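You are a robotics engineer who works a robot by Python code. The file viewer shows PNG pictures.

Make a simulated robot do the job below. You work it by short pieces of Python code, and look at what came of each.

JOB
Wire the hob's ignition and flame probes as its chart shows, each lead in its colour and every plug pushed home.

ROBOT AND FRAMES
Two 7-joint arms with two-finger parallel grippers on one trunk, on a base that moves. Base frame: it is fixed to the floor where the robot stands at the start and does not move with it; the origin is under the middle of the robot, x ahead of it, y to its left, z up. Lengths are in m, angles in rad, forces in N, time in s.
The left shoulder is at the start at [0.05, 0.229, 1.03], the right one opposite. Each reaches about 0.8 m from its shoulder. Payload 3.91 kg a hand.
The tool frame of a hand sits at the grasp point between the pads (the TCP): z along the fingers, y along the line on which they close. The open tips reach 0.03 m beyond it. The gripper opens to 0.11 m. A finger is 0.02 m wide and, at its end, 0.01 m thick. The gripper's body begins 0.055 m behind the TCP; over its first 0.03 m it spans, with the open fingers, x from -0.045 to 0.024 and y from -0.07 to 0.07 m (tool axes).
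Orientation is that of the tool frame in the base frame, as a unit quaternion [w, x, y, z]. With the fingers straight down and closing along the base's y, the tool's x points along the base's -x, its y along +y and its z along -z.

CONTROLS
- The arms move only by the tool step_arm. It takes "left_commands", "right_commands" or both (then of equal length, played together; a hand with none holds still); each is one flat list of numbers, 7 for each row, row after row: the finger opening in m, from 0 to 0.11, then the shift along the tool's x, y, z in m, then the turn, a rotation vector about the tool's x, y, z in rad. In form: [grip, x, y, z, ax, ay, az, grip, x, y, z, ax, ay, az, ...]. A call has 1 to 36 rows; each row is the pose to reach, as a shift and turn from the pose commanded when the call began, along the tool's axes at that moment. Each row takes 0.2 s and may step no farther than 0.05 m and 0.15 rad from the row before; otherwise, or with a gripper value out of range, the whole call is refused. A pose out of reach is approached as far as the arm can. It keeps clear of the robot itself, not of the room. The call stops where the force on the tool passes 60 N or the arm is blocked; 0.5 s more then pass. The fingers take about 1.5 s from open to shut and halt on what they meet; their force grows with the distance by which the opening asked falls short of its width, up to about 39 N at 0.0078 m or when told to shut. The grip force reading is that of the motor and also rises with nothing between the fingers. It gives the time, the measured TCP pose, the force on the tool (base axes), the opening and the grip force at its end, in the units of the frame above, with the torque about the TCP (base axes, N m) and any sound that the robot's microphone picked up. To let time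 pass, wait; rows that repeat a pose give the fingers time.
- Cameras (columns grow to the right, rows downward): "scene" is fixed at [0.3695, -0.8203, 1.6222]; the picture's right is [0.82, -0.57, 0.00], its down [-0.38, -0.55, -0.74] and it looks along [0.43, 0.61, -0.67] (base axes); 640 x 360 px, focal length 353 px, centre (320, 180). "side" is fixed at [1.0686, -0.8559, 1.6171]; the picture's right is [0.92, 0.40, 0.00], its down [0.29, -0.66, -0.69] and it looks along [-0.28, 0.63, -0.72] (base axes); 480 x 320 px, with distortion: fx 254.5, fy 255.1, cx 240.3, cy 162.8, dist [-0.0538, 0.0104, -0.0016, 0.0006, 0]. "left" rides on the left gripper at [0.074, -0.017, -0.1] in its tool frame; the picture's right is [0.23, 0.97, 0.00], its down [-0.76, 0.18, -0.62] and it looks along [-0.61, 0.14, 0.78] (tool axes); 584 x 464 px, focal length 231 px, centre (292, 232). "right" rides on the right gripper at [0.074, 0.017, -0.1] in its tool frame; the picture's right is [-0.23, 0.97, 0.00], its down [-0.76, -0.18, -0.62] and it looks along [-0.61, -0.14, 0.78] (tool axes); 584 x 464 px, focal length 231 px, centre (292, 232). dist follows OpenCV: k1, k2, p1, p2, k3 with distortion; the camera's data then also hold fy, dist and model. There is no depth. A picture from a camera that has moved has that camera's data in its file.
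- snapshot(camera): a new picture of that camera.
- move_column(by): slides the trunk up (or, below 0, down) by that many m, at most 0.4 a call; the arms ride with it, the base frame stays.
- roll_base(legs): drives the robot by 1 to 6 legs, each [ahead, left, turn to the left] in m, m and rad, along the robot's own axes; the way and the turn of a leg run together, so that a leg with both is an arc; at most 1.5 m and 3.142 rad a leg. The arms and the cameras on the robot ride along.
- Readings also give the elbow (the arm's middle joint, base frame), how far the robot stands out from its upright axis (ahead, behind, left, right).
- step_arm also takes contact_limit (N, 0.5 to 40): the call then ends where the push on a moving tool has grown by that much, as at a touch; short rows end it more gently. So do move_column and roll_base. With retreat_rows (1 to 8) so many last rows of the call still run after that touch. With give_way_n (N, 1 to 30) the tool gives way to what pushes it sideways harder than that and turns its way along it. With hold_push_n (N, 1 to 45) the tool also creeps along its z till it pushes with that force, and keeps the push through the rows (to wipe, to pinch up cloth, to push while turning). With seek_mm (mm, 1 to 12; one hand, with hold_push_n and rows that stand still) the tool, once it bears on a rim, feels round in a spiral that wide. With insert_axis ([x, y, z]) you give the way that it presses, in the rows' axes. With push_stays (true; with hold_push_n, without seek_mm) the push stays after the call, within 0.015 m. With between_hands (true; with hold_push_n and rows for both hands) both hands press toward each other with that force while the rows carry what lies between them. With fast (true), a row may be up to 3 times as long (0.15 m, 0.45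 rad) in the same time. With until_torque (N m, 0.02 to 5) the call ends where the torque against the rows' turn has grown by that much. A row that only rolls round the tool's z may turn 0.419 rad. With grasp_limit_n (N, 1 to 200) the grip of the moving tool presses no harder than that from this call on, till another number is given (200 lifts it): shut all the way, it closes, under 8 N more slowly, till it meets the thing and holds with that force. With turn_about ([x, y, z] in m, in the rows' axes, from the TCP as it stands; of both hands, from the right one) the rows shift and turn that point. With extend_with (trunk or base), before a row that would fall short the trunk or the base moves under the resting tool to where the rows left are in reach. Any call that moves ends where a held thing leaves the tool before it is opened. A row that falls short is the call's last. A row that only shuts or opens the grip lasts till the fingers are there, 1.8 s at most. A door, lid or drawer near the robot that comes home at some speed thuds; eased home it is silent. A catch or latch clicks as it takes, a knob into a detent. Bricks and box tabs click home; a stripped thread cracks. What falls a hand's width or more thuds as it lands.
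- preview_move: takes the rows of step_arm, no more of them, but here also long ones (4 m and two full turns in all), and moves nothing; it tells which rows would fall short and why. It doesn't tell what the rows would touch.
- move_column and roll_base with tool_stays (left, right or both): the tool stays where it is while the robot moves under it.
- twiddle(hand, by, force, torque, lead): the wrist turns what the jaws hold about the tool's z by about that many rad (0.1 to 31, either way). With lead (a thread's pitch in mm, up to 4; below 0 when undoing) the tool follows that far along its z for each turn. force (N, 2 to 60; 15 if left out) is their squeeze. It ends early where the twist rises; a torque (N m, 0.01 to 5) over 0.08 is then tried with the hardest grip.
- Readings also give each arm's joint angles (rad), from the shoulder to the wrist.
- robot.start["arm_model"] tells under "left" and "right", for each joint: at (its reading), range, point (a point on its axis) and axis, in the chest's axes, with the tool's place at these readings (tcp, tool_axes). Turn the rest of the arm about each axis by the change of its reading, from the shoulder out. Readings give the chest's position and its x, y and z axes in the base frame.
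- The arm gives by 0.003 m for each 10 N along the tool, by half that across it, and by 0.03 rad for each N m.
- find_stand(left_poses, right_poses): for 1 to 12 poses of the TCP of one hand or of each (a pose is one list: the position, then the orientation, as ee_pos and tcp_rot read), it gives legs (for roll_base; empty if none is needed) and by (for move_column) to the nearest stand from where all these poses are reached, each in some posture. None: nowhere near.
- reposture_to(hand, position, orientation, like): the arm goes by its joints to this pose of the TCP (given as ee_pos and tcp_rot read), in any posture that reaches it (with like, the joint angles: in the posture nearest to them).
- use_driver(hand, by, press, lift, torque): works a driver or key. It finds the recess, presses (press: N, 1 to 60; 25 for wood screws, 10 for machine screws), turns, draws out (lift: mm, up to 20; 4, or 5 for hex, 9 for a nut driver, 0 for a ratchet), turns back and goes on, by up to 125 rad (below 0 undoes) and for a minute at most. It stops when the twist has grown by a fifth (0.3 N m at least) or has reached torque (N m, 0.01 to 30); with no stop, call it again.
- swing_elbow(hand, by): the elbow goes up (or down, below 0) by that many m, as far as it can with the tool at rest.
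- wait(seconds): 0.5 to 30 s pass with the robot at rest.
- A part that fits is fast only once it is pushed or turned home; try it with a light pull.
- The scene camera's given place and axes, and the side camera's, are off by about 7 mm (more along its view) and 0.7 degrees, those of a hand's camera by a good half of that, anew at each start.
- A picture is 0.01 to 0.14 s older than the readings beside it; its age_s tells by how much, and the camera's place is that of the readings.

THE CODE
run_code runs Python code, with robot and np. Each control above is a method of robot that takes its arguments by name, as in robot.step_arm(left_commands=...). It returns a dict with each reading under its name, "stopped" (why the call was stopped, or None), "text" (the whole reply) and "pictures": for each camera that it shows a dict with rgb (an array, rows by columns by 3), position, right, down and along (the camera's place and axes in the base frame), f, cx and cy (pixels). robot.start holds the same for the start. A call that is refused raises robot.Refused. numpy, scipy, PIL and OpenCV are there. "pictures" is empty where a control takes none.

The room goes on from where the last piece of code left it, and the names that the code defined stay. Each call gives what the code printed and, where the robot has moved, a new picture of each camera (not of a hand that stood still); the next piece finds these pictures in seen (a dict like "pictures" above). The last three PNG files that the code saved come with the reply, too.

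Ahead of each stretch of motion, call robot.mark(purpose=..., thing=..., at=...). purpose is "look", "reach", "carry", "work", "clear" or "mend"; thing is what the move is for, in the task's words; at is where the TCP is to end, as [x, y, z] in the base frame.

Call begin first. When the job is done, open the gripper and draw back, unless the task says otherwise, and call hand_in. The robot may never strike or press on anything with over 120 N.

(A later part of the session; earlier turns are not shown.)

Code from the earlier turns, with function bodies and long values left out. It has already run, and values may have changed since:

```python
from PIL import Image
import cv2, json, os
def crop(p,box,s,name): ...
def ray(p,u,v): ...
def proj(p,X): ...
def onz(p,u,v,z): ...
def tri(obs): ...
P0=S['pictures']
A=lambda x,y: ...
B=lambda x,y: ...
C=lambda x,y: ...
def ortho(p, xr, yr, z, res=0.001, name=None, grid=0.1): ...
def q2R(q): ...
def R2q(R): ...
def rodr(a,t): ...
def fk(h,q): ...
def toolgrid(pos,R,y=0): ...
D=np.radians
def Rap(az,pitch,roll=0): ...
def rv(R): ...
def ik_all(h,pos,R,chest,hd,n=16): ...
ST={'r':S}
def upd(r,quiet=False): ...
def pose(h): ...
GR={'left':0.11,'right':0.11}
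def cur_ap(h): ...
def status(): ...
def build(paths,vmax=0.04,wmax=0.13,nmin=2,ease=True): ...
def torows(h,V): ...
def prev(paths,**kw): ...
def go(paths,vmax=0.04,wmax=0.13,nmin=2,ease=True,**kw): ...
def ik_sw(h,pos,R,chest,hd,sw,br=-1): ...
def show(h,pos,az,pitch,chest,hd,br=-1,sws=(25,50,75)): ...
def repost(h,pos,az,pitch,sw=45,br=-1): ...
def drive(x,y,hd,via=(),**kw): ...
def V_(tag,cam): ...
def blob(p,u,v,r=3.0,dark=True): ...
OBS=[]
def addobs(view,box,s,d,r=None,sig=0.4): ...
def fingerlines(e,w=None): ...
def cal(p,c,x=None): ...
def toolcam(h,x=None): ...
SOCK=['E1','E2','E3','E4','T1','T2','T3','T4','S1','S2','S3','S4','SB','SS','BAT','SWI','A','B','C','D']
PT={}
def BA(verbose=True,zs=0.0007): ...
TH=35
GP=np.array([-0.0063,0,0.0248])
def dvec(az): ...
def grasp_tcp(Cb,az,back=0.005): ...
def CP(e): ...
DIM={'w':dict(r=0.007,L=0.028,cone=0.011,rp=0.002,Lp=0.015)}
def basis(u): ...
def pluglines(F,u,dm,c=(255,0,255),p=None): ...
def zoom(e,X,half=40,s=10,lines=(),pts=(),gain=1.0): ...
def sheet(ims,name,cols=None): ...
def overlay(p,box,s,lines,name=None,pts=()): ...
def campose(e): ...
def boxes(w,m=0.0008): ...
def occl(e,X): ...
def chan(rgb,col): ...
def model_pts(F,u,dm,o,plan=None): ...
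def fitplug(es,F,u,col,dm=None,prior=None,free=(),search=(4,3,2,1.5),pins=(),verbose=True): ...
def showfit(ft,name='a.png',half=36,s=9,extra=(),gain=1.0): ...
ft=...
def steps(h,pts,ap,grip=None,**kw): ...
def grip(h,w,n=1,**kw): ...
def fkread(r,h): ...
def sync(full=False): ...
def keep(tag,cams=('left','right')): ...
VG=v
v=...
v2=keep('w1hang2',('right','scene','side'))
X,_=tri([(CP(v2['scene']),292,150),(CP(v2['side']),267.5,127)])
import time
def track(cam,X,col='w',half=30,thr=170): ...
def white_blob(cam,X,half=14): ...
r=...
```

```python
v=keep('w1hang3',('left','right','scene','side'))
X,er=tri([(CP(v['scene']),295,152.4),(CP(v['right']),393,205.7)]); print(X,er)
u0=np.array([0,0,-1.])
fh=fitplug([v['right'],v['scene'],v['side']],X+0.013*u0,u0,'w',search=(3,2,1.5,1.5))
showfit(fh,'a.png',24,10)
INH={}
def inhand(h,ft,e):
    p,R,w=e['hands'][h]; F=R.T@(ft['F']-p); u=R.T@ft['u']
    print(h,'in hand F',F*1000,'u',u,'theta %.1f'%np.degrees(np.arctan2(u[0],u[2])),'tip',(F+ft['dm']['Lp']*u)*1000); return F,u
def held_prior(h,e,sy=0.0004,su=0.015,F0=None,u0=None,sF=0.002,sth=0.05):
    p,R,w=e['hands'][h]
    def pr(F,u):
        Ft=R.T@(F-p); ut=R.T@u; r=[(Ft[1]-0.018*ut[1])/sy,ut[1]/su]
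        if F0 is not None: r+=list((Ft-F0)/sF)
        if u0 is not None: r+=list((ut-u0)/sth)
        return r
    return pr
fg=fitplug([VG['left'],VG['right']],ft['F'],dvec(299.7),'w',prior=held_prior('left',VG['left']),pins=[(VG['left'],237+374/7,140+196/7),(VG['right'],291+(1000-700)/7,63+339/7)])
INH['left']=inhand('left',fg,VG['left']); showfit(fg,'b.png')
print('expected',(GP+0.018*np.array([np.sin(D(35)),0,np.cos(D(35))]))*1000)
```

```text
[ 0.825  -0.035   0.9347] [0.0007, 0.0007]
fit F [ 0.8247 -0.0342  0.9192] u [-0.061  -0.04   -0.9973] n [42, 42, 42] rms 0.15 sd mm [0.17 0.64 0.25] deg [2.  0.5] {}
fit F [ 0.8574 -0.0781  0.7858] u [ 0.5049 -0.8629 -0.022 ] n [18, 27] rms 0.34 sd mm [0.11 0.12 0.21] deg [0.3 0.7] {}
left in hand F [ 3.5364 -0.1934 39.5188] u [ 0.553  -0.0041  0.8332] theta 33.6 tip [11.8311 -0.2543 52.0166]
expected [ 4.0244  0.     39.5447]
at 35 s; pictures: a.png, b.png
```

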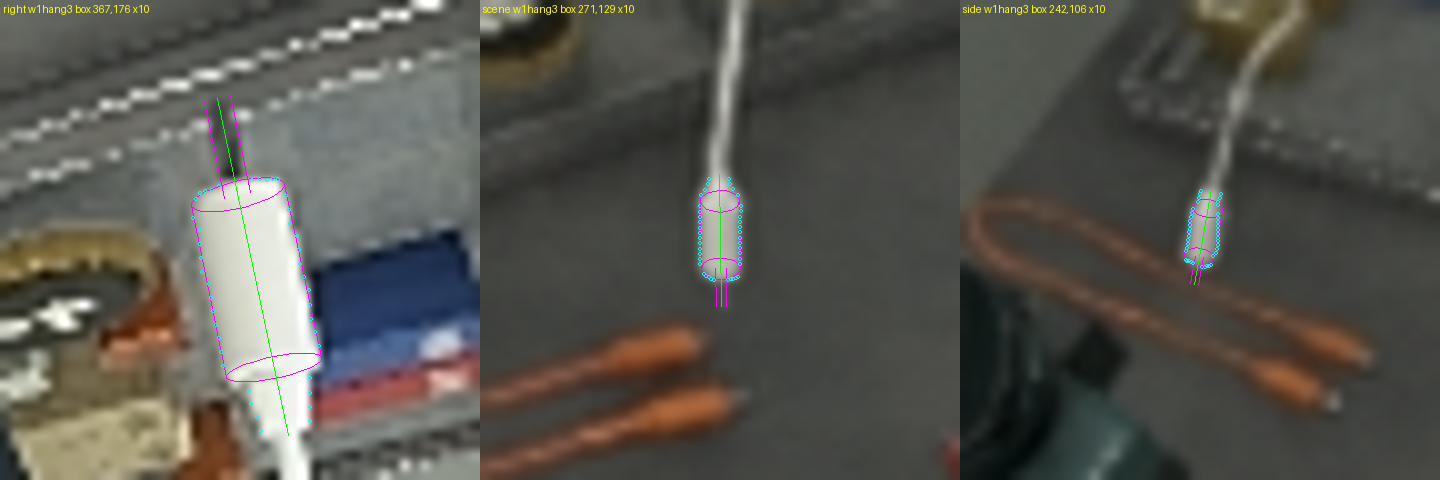

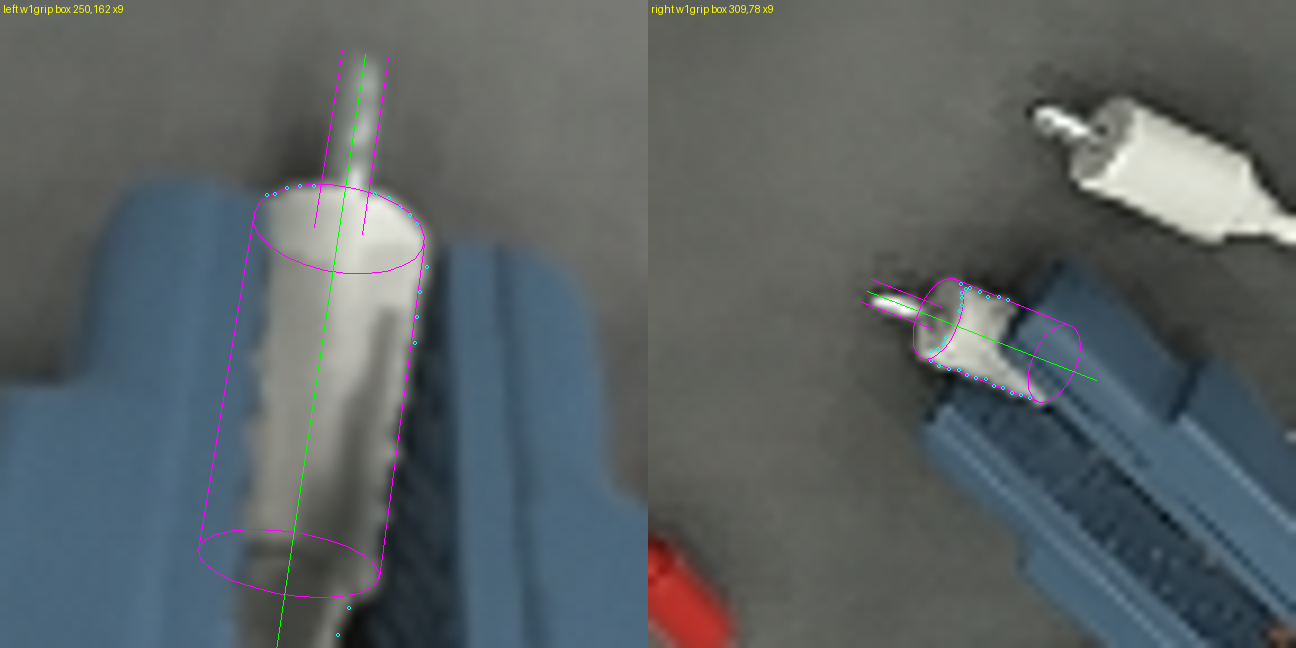

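```python
crop(v['scene']['p'],(150,200,330,360),6,'a.png')
crop(v['left']['p'],(320,220,520,330),6,'b.png')
crop(V_('far','left')['p'],(0,0,584,220),2.5,'c.png')
from scipy.spatial import cKDTree
def boxpts(lo,hi,d=0.012):
    g=[np.linspace(a,b,max(2,int(np.ceil((b-a)/d))+1)) for a,b in zip(lo,hi)]; X=np.stack(np.meshgrid(*g),-1).reshape(-1,3)
    return X[((np.abs(X-lo)<1e-9)|(np.abs(X-hi)<1e-9)).any(1)]
def handcloud(h,w=0.013,plug=True):
    P=[boxpts(lo,hi) for lo,hi in boxes(w)]
    cy=-0.017 if h=='left' else 0.017
    P.append(boxpts(np.array([0.062,cy-0.022,-0.125]),np.array([0.1,cy+0.022,-0.085])))
    P.append(boxpts(np.array([0.03,-0.008,-0.13]),np.array([0.07,0.008,-0.11])))
    t=np.linspace(0,2*np.pi,20,endpoint=False)
    for z in np.arange(-0.19,-0.09,0.015): P.append(np.stack([0.043*np.cos(t),0.043*np.sin(t),np.full(20,z)],1))
    for ph in np.linspace(-1.4,1.4,9): P.append(np.stack([0.06*np.cos(t)*np.cos(ph),0.06*np.sin(t)*np.cos(ph),np.full(20,-0.19+0.06*np.sin(ph))],1))
    if plug: P.append(np.array([[0.004+k*0.574,0,0.039+k*0.819] for k in (0,0.005,0.01,0.015)]))
    return np.vstack(P)
def wall_y(x): return 0.688-0.05*(x-0.68)
def chart_gap(X):
    # distance in front of the leaning chart
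    xs=1.135+0.05*(X[:,1]-0.21)+(X[:,2]-0.78)*0.37; m=(X[:,1]>0.18)&(X[:,2]<1.09)
    return (xs-X[:,0])[m].min() if m.any() else 9
def lowgap(X):
    ob=(X[:,0]>0.68)&(X[:,1]>0.2); return (X[:,2]-np.where(ob,0.825,0.78))[X[:,0]>0.6].min() if (X[:,0]>0.6).any() else 9
def check(paths,**kw):
    T=build(paths,**kw); n=len(next(iter(T.values()))); out=[]
    for i in range(n):
        Cl={};tips={}
        for h in ('left','right'):
            if h in T: p,R,w=T[h][i,:3],Rap(*T[h][i,3:6]),T[h][i,6]
            else: (p,R),w=pose(h),GR[h]
            Cl[h]=p+handcloud(h,max(w,0.013),w<0.012)@R.T; tips[h]=p+R@np.array([-0.017,0,0.01])
        X=np.vstack(list(Cl.values()))
        out.append([cKDTree(Cl['left']).query(Cl['right'])[0].min(),(wall_y(X[:,0])-X[:,1]).min(),chart_gap(X),lowgap(X),np.linalg.norm(tips['left']-tips['right'])])
    out=np.array(out); print('min hand-hand %.3f (row %d) wall %.3f chart %.3f low %.3f | plug span max %.3f end %.3f'%(out[:,0].min(),out[:,0].argmin(),*out[:,1:4].min(0),out[:,4].max(),out[-1,4])); return out
FA=np.array([0.0081,0,0.0368])
def air_pose(fh,az,FA=FA):
    lean=dvec(az)  # camera side
    pitch=90+TH-np.degrees(np.arctan2(fh['u']@lean,-fh['u'][2])); R=Rap(az,pitch)
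    return fh['F']-R@FA,pitch
for az in (-120,-135,-150):
    tg,pt=air_pose(fh,az); print(az,tg,pt)
    check({'right':[(tg+0.06*dvec(az),(az,pt),0.034),(tg,(az,pt),0.034)]})
```

```text
-120 [ 0.8186 -0.0447  0.9549] 121.26282348173662
min hand-hand 0.005 (row 8) wall 0.570 chart 9.000 low 0.143 | plug span max 0.233 end 0.213
-135 [ 0.8163 -0.0426  0.955 ] 120.90323265319564
min hand-hand 0.016 (row 9) wall 0.570 chart 9.000 low 0.143 | plug span max 0.233 end 0.213
-150 [ 0.8144 -0.0401  0.955 ] 120.822044294735
min hand-hand 0.030 (row 9) wall 0.570 chart 9.000 low 0.143 | plug span max 0.232 end 0.212
at 35 s; pictures: a.png, b.png, c.png
```

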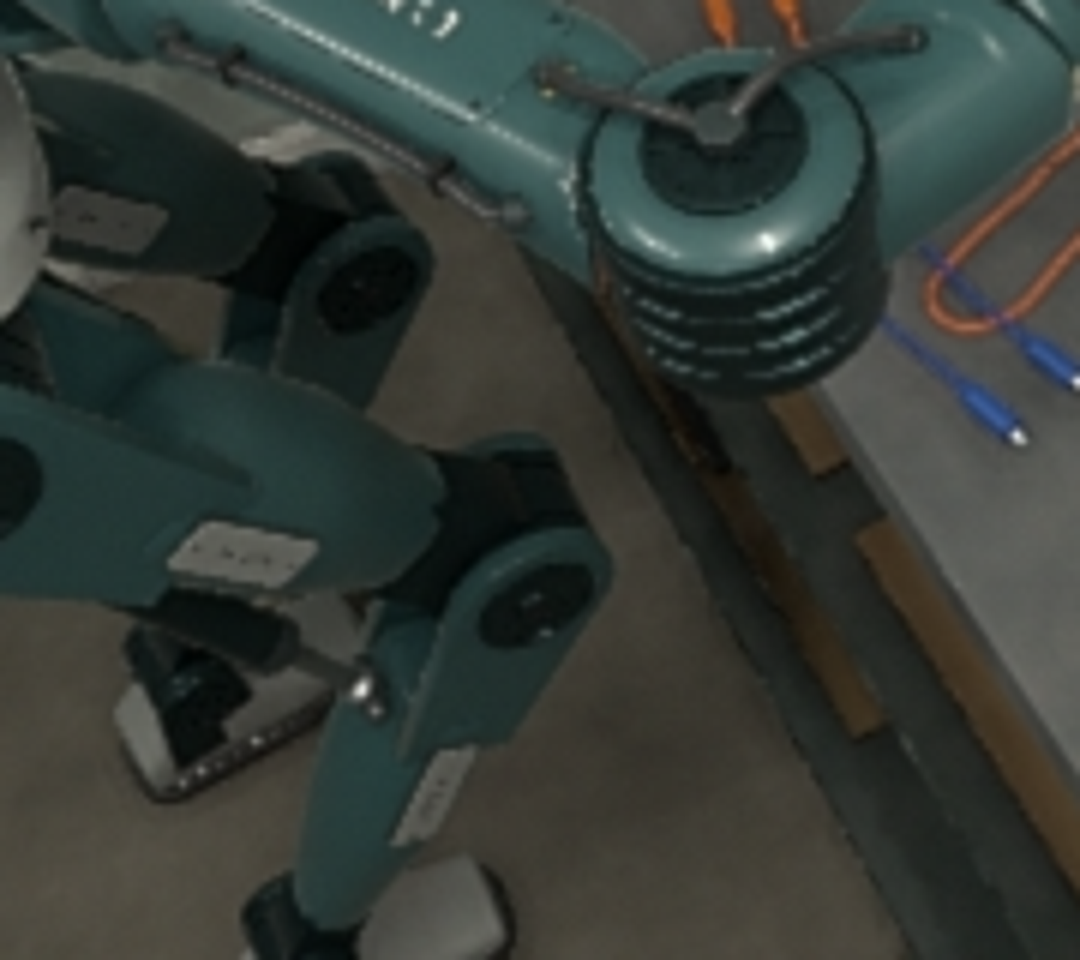

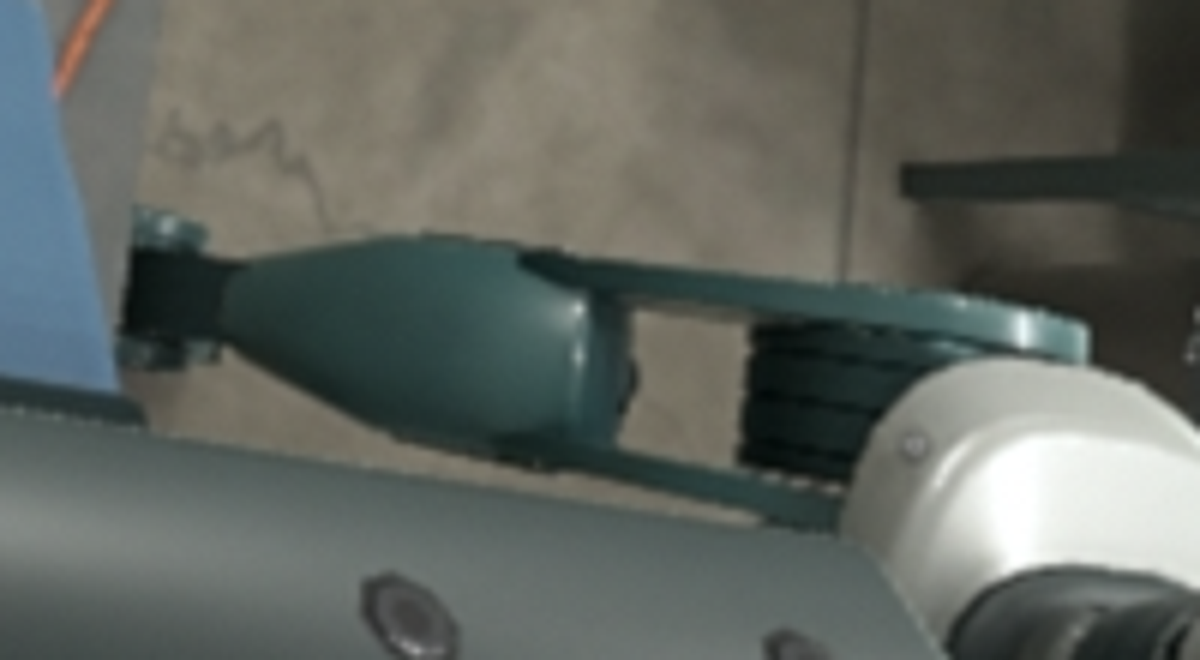

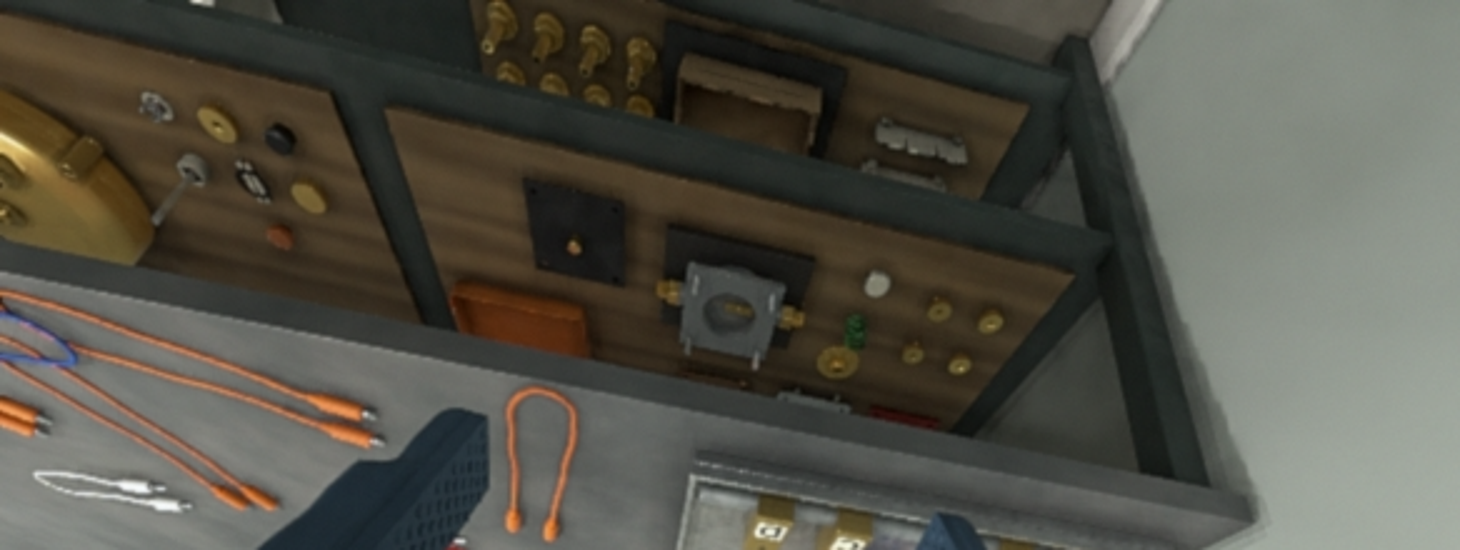

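```python
print('right knee hub',tri([(CP(v['scene']),239.7,300),(CP(v['left']),345,256)]))
print('shelf corner',tri([(CP(V_('far','left')),333/2.5,91/2.5),(cal(P0['left'],'left'),205,141)]))
for z in (0.45,0.5): print('shelf edge at z',z,onz(CP(V_('far','left')),1110/2.5,235/2.5,z),onz(CP(V_('far','left')),335/2.5,52/2.5,z))
def run(pth,purpose,thing,force=False,**kw):
    bk={k:kw[k] for k in ('vmax','wmax','nmin','ease') if k in kw}
    check(pth,**bk); r=prev(pth,**bk)
    if 'every row is in reach' not in r['text'] and not force: print('NOT RUN'); return None
    h=list(pth)[0]; end=[w[0] for w in pth[h] if w[0] is not None]
    robot.mark(purpose=purpose,thing=thing,at=[float(x) for x in (end[-1] if end else pose(h)[0])])
    r=go(pth,**kw); status(); return r
az=-158; tg,pt=air_pose(fh,az)
r=run({'right':[(tg+0.075*dvec(az)+[0,-0.02,0.005],(az+5,pt),0.036),(tg+0.03*dvec(az),(az,pt),0.034),(tg,(az,pt),0.032)]},'reach',"the first white lead's other plug",vmax=0.028)
v=keep('w1air',('left','right','scene','side'))
fa=fitplug([v['right'],v['scene'],v['side']],fh['F'],fh['u'],'w',search=(5,3,2,1.5)); inhand('right',fa,v['right']); showfit(fa,'a.png',36,7)
```

```text
right knee hub (array([ 0.5099, -0.1182,  0.46  ]), [0.0051, 0.0051])
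shelf corner (array([ 0.6974, -0.1827,  0.4316]), [0.0002, 0.0002])
shelf edge at z 0.45 [0.6821 0.6024 0.45  ] [ 0.6536 -0.1518  0.45  ]
shelf edge at z 0.5 [0.6527 0.572  0.5   ] [ 0.6266 -0.1194  0.5   ]
min hand-hand 0.037 (row 13) wall 0.570 chart 9.000 low 0.143 | plug span max 0.234 end 0.212
14 rows: every row is in reach
left [ 0.8306 -0.0857  1.1806] ap [267.9  44.8  -0.1] w 0.0106 gf 38.6 F [0.4, -0.2, 0.0] q [ 1.42 -0.21 -0.59  1.21  1.28 -1.69  2.76] elb [0.714 0.222 1.104]
right [ 0.8118 -0.0378  0.9549] ap [-158.1  120.9    0.1] w 0.0315 gf 0.1 F [0.1, 0.9, 0.0] q [ 1.44  0.79 -1.48  2.17  1.03 -1.33  1.03] elb [ 0.644 -0.363  1.102]
t 38.2 base [0.3651, 0.0713, 0.001] chest [0.3627, 0.0707, 1.1327] out [0.527, 0.295, 0.295, 0.497]
fit F [ 0.8525 -0.0253  0.9004] u [ 0.6651  0.1971 -0.7203] n [34, 4, 4] rms 0.69 sd mm [0.75 0.23 0.56] deg [0.4 3.9] {}
right in hand F [-7.8241 -3.0231 67.6916] u [-0.2202 -0.0652  0.9733] theta -12.7 tip [-11.127   -4.0017  82.2907]
at 38 s; pictures: scene, right, side, a.png
```

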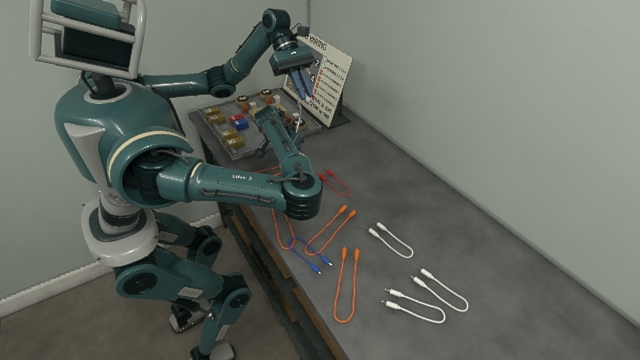

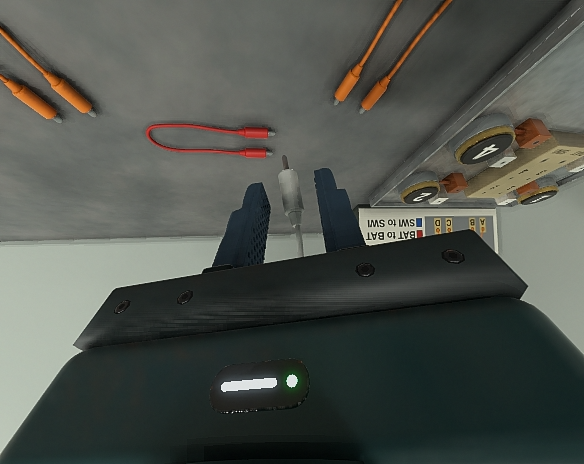

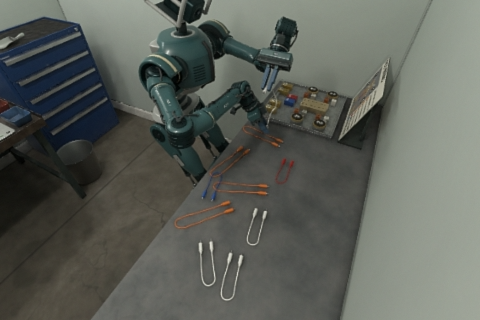

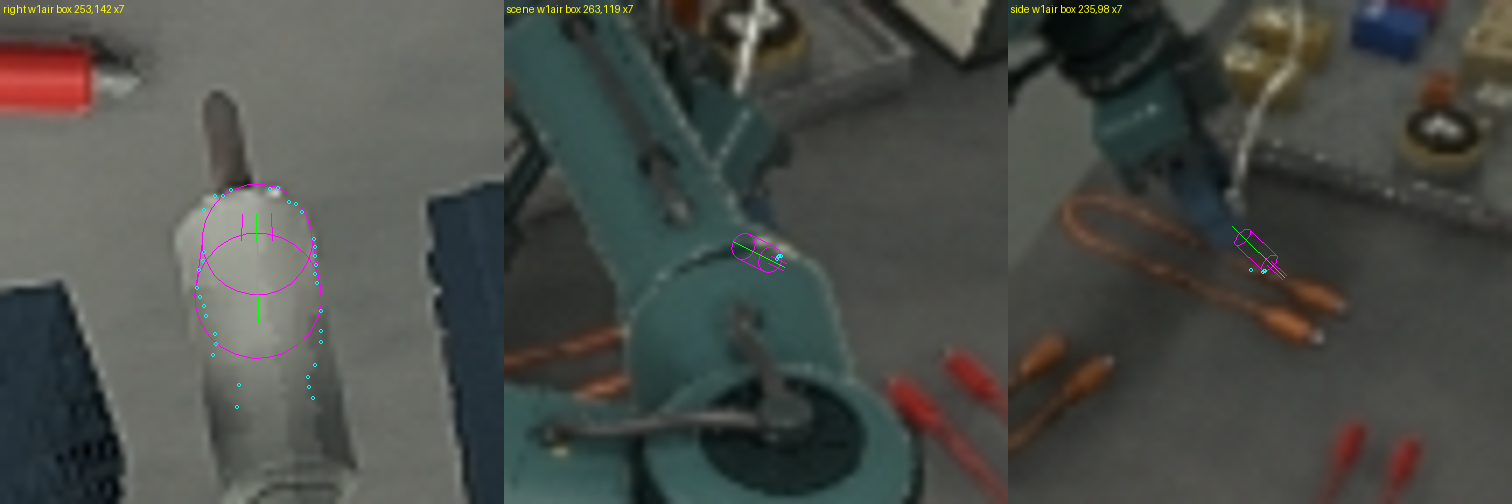

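```python
sheet([zoom(v[c],fh['F']-0.01*fh['u'],hf,s,pluglines(fh['F'],fh['u'],DIM['w'],p=CP(v[c]))) for c,hf,s in (('right',45,8),('side',30,12))],'a.png')
inhand('right',fh,v['right'])
```

```text
right in hand F [ 7.3677 -0.8346 36.5326] u [ 0.5756 -0.0136  0.8176] theta 35.1 tip [16.0019 -1.0383 48.7967]
at 38 s; pictures: a.png
```

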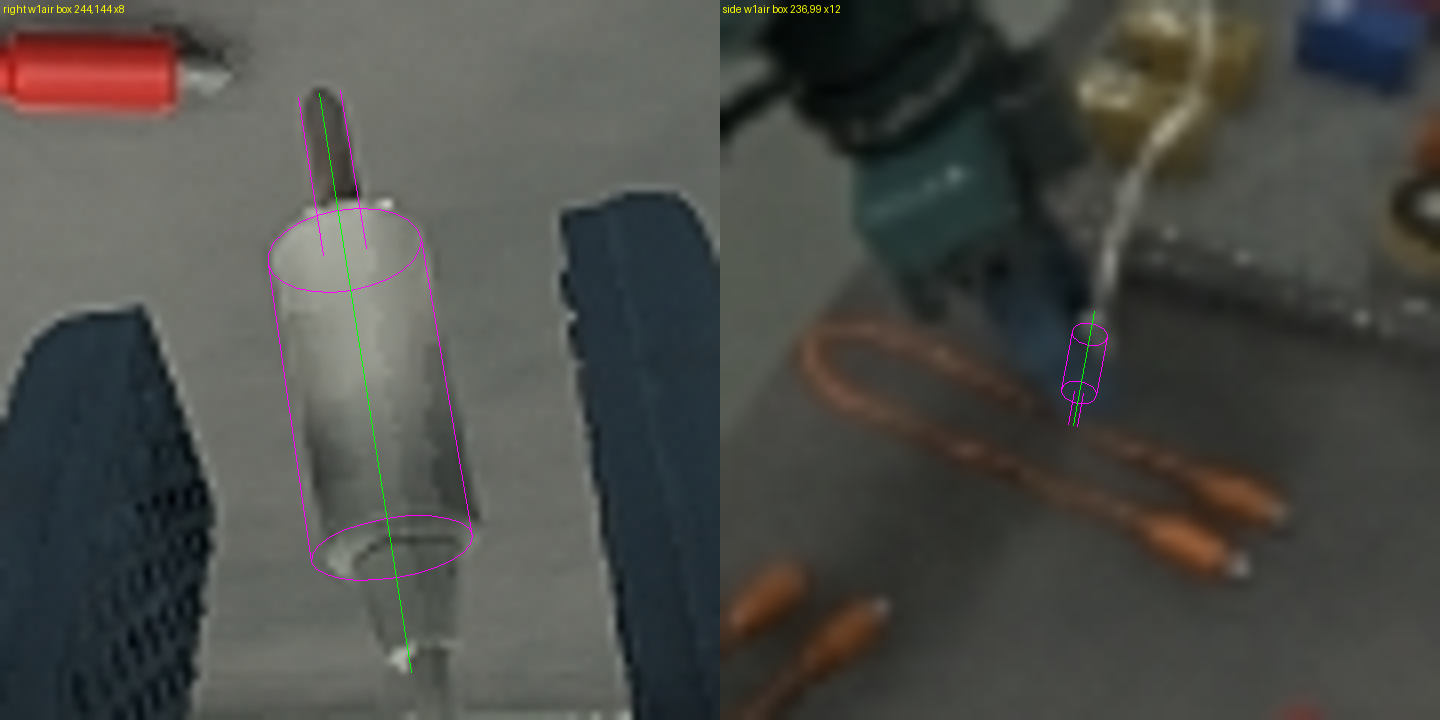

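```python
robot.mark(purpose='reach',thing="the first white lead's other plug",at=list(map(float,pose('right')[0])))
r=grip('right',0.0); print(r['right_gripper_width'],r['right_grip_force'])
v=keep('w1air2',('left','right','scene','side')); VA=v
INH['right']=(np.array([0.0077,0,0.0370]),np.array([np.sin(D(35)),0,np.cos(D(35))]))
def held(h,e=None):
    p,R=pose(h) if e is None else e['hands'][h][:2]; return p+R@INH[h][0],R@INH[h][1]
sheet([zoom(v[c],held('right')[0],hf,s,pluglines(*held('right'),DIM['w'],p=CP(v[c]))) for c,hf,s in (('right',45,8),('side',30,12))],'a.png')
def W(x,y,z,base=None):
    bx,by,bh=ST['r']['robot x, y, heading'] if base is None else (base[0],base[1],D(base[2]))
    return np.array([bx+x*np.cos(bh)-y*np.sin(bh),by+x*np.sin(bh)+y*np.cos(bh),z])
pth={'left':[([0.92,0.05,1.16],(228,72),0),(W(0.62,0.125,1.01),(193,123.6),0)],'right':[([0.875,-0.055,0.99],(-148,122),0),(W(0.60,-0.05,1.04),(-128,125),0)]}
print(check(pth)[:,[0,4]].T); prev(pth)
```

```text
0.0109 38.8
min hand-hand 0.038 (row 0) wall 0.418 chart 0.197 low 0.125 | plug span max 0.209 end 0.169
[[0.0376 0.041  0.0478 0.0561 0.0631 0.0681 0.0761 0.0874 0.0983 0.0939 0.0887 0.0799 0.068  0.0639 0.0712 0.0679 0.0699]
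 [0.2093 0.2028 0.1957 0.1911 0.1886 0.188  0.189  0.1911 0.1911 0.1886 0.1844 0.1794 0.1743 0.1702 0.1681 0.1683 0.1689]]
17 rows: left hand would fall short: row 6, 7, 8, 9 (row 6: the arm is stretched; short by 0.003 m and 0.017 rad; another posture of the arm reaches the last pose; with extend_with the robot looks for a place from which the rows are in reach)
at 39 s; pictures: scene, right, side, a.png
```

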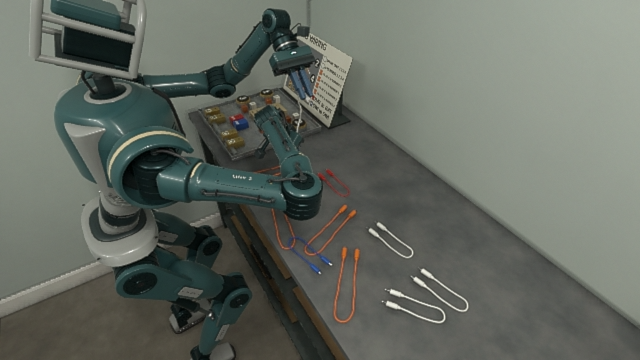

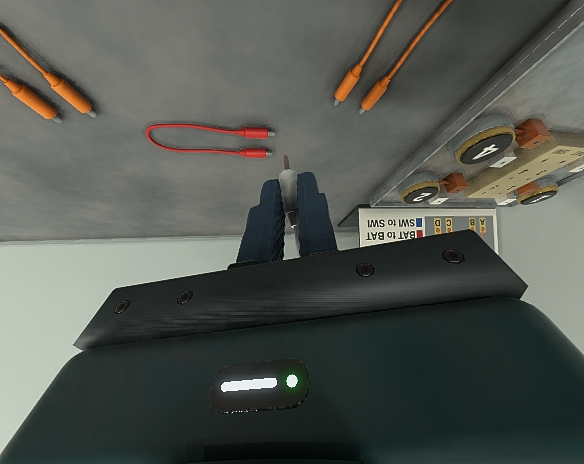

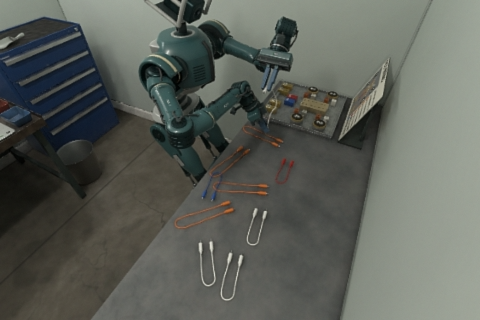

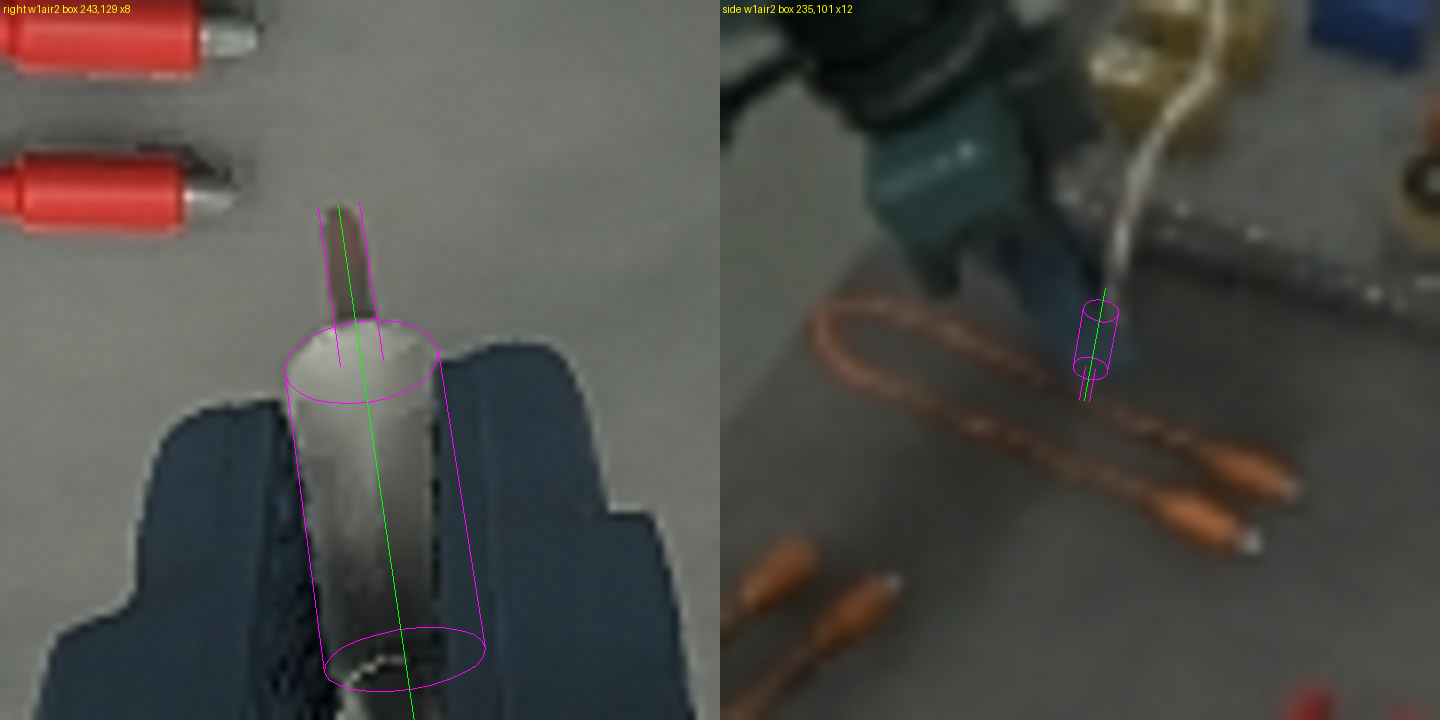

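```python
pth={'left':[([0.875,0.065,1.14],(228,76),0),(W(0.61,0.125,1.01),(193,123.6),0)],'right':[([0.845,-0.06,0.985],(-148,122),0),(W(0.59,-0.045,1.04),(-128,125),0)]}
r=run(pth,'carry','the first white lead')
if r:
    v=keep('w1carry',('left','right','scene','side'))
    ims=[zoom(v[c],held(h)[0],hf,s,pluglines(*held(h),DIM['w'],p=CP(v[c]))) for h in('left','right') for c,hf,s in (('left',36,6),('right',36,6),('side',18,12))]
    sheet(ims,'a.png',3)
```

```text
min hand-hand 0.036 (row 0) wall 0.419 chart 0.207 low 0.125 | plug span max 0.209 end 0.164
17 rows: every row is in reach
left [0.9737 0.1961 1.0113] ap [192.7 123.7  -0.1] w 0.0106 gf 38.9 F [0.7, -0.4, -0.8] q [ 1.68  0.45 -1.62  1.48  1.11 -1.4   1.29] elb [0.697 0.421 1.162]
right [0.9557 0.0268 1.0406] ap [-128.1  125.    -0.1] w 0.0109 gf 38.7 F [0.1, 0.3, 0.2] q [ 1.55  0.48 -1.34  1.41  1.51 -1.18  0.03] elb [ 0.697 -0.282  1.132]
t 42.9 base [0.3651, 0.0713, 0.001] chest [0.3622, 0.0713, 1.1332] out [0.639, 0.295, 0.409, 0.423]
at 43 s; pictures: scene, right, left, side, a.png
```

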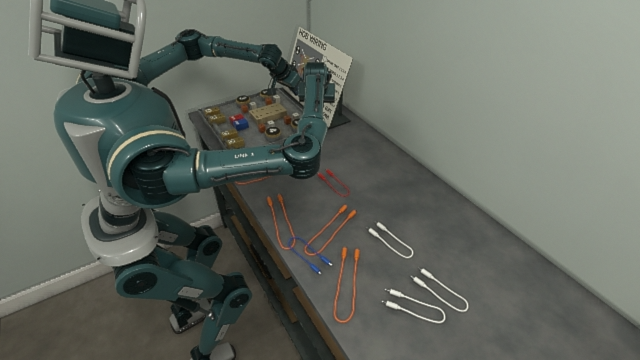

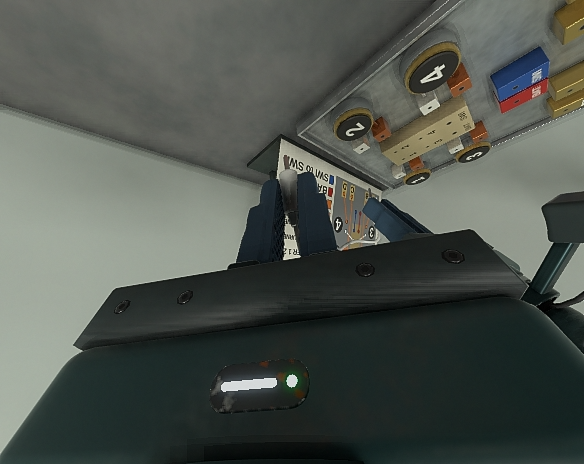

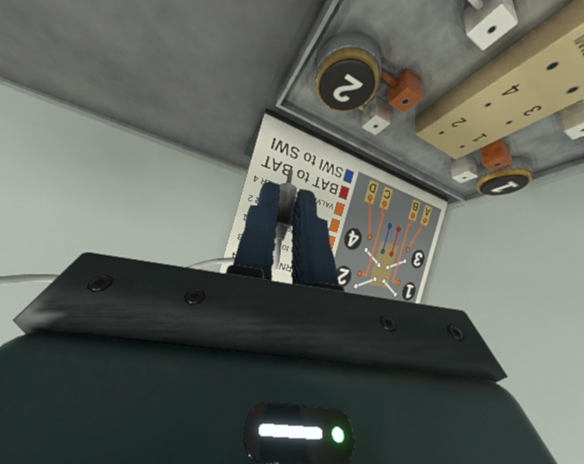

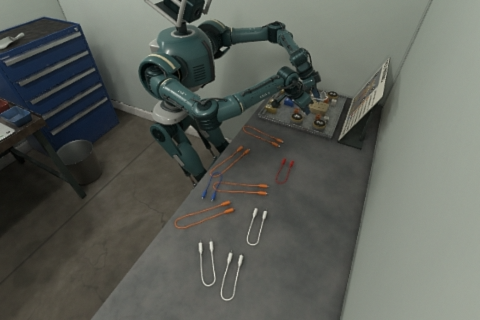

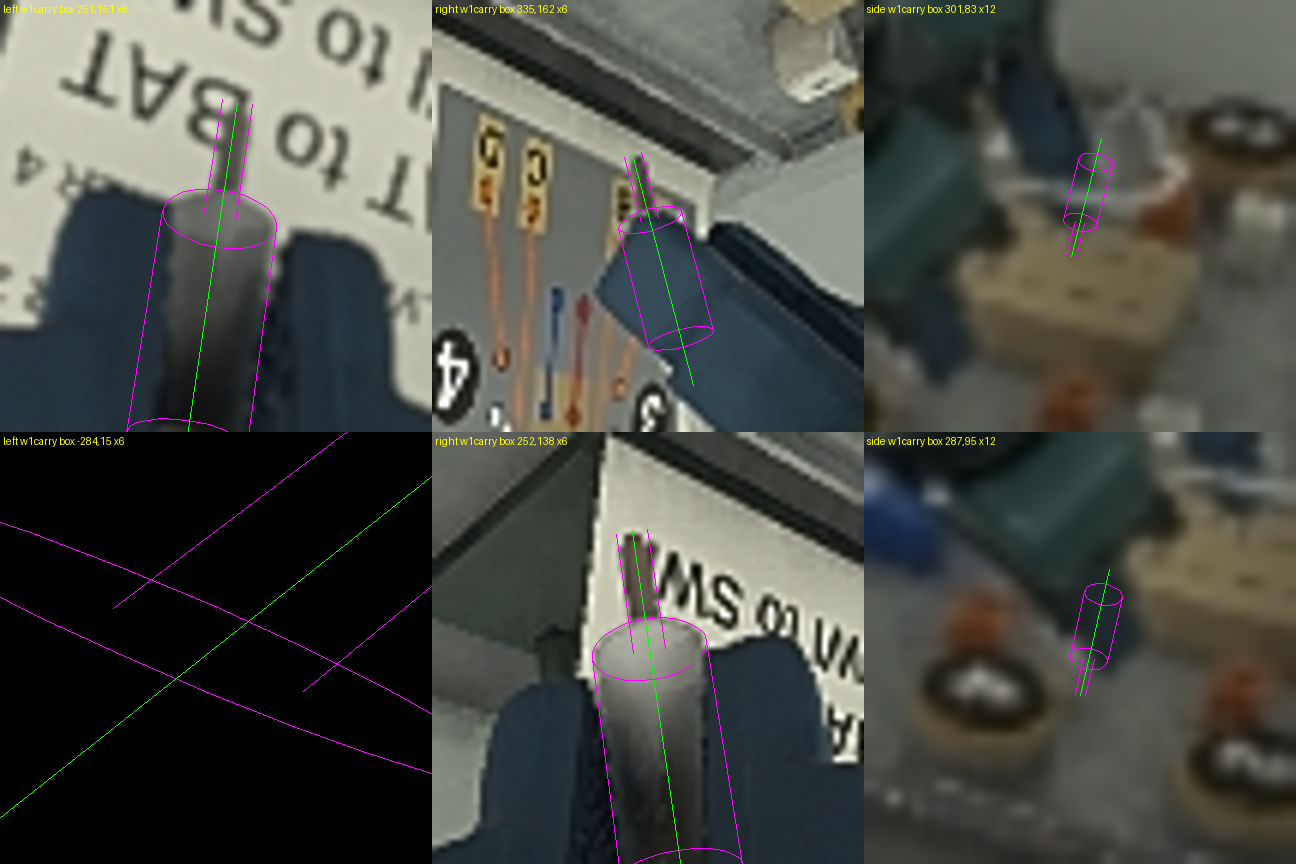

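```python
SR={n:(0.0019 if n[0]=='E' or n in('S1','S2','S3','S4') else 0.003) for n in SOCK}
FILLED=set()
def hole(e,n,X=None,tol=3.0):
    p=CP(e); X=PT[n] if X is None else X; d=X-p['position']; 
    if d@p['along']<0.04: return None
    uv=proj(p,X)
    if not(6<uv[0]<578 and 6<uv[1]<458): return None
    t=np.linspace(0,2*np.pi,12,endpoint=False); ring=X+2.0*SR[n]*np.stack([np.cos(t),np.sin(t),0*t],1)
    if occl(e,ring).any() or -d[2]/np.linalg.norm(d)<0.3: return None
    # rectify the socket's top and correlate with a dark disc
    res=0.0001; k=np.arange(-90,91)*res; Y,Xg=np.meshgrid(k,k); G=np.stack([X[0]+Xg,X[1]+Y,np.full(Xg.shape,X[2])],-1)
    m=proj(p,G.reshape(-1,3)).reshape(181,181,2)-0.5
    im=cv2.remap(p['rgb'].astype(np.float32).max(2),m[...,0].astype(np.float32),m[...,1].astype(np.float32),cv2.INTER_CUBIC)
    R_=int((SR[n]+0.0022)/res); kk=np.arange(-R_,R_+1)*res; rr=np.hypot(*np.meshgrid(kk,kk)); 
    inner=(rr<SR[n]*0.95).astype(np.float32); outer=((rr>SR[n]*1.15)&(rr<SR[n]+0.0022)).astype(np.float32)
    sc_=cv2.filter2D(im,-1,outer/outer.sum()-inner/inner.sum()); lim=np.hypot(Xg,Y)<tol*0.001
    i,j=np.unravel_index(np.where(lim,sc_,-1e9).argmax(),sc_.shape)
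    if np.hypot(k[i],k[j])>tol*0.001-0.0002 or sc_[i,j]<12: return None
    return proj(p,G[i,j]),sc_[i,j],G[i,j]-X
def autoobs(e,only=None,add=True,tol=3.5):
    out={}
    for n in (only or SOCK):
        if n in FILLED: continue
        r=hole(e,n,tol=tol)
        if r is not None:
            out[n]=r
            if add: OBS.append((e,n,*r[0],0.35))
    print(e['cam'],e['tag'],{n:(np.round(r[2][:2]*1000,1).tolist(),int(r[1])) for n,r in out.items()})
    return out
def drawobs(e,out,s=2):
    return overlay(CP(e),(0,0,584,300),s,[],None,[(r[0],(0,255,0),n) for n,r in out.items()])
VC=v
robot.mark(purpose='carry',thing='the first white lead',at=list(map(float,W(0.61,0.125,1.01,(0.42,0.16,12)))))
r=drive(0.42,0.16,12); status()
v=keep('w1board',('left','right','scene','side'))
ims=[drawobs(e,autoobs(e,add=False)) for e in (VA['right'],VC['left'],VC['right'],v['left'],v['right'])]
sheet(ims[:3],'a.png',1); sheet(ims[3:],'b.png',1)
```

```text
STOPPED: stopped in leg 1: the robot was blocked (the scanner: something stands in the base's way); the commanded pose is now the measured one
drove [[0.064, 0.083, 0.208]] -> [0.3757, 0.0879, 0.045] in 2.8 s
left [0.9817 0.2371 1.0108] ap [195.1 123.4  -0. ] w 0.0106 gf 39.3 F [-0.3, -0.5, 0.2] q [ 1.68  0.45 -1.62  1.47  1.11 -1.4   1.29] elb [0.697 0.449 1.165]
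right [0.9698 0.0667 1.0387] ap [-125.8  124.9   -0. ] w 0.0109 gf 39.4 F [0.5, -1.0, -0.1] q [ 1.55  0.48 -1.34  1.41  1.51 -1.18  0.03] elb [ 0.724 -0.252  1.132]
t 45.7 base [0.3757, 0.0879, 0.045] chest [0.3757, 0.0875, 1.1337] out [0.639, 0.295, 0.409, 0.423]
right w1air2 {'E2': ([-2.6, -0.4], 76), 'E4': ([-1.3, -0.2], 74), 'T2': ([-2.0, 0.0], 25), 'T4': ([-1.6, 0.2], 54), 'S3': ([-0.8, -0.1], 37), 'S4': ([-1.2, -0.3], 40), 'SB': ([-1.9, 0.2], 61), 'SS': ([-1.5, 0.5], 60)}
left w1carry {'E1': ([1.6, 2.6], 51), 'E2': ([0.3, 1.5], 86), 'E4': ([-0.1, 1.2], 133), 'T1': ([-0.2, 2.0], 38), 'T2': ([-0.4, 1.7], 67), 'S1': ([0.0, 1.8], 52), 'S2': ([-0.4, 1.7], 61), 'S3': ([-0.2, 1.8], 72), 'S4': ([-0.2, 1.5], 85), 'SB': ([-0.6, 1.8], 93), 'SS': ([-0.6, 1.7], 104)}
right w1carry {'E2': ([-0.4, 2.6], 97), 'E3': ([-1.8, 2.6], 74), 'E4': ([-0.6, 2.1], 138), 'T1': ([-1.5, 2.7], 31), 'T2': ([-0.8, 2.6], 54), 'T4': ([-1.1, 2.3], 76), 'S2': ([-0.6, 3.1], 53), 'S3': ([-1.5, 2.5], 62), 'S4': ([-1.1, 2.6], 76), 'SB': ([-1.4, 2.9], 91), 'SS': ([-1.2, 2.8], 100), 'BAT': ([-1.6, 2.7], 55), 'SWI': ([-1.7, 2.7], 60)}
left w1board {'E1': ([2.0, 2.3], 55), 'E2': ([0.6, 1.5], 91), 'E3': ([0.4, 1.8], 95), 'T1': ([0.5, 1.8], 42), 'T2': ([0.1, 1.7], 70), 'S1': ([0.6, 1.7], 62), 'S2': ([0.2, 1.7], 69), 'S3': ([0.5, 1.7], 82), 'S4': ([0.5, 1.5], 93), 'SB': ([0.2, 1.8], 101), 'SS': ([0.1, 1.8], 106)}
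right w1board {'E1': ([-0.7, 1.0], 63), 'E2': ([-0.4, 1.5], 111), 'E3': ([-0.3, 1.4], 84), 'E4': ([-0.3, 1.2], 146), 'T1': ([-0.5, 1.3], 32), 'T2': ([-0.8, 1.9], 62), 'T3': ([-0.8, 1.3], 35), 'T4': ([-0.6, 1.5], 82), 'S1': ([-1.3, 0.9], 58), 'S2': ([-1.0, 1.3], 65), 'S3': ([-0.9, 1.2], 71), 'S4': ([-0.5, 1.3], 91), 'SB': ([-0.8, 1.5], 98), 'SS': ([-0.9, 1.7], 111), 'BAT': ([-0.9, 1.5], 65), 'SWI': ([-0.7, 1.5], 60), 'A': ([-0.7, 1.4], 44), 'B': ([-0.8, 1.5], 53)}
at 46 s; pictures: scene, right, left, side, a.png, b.png
```

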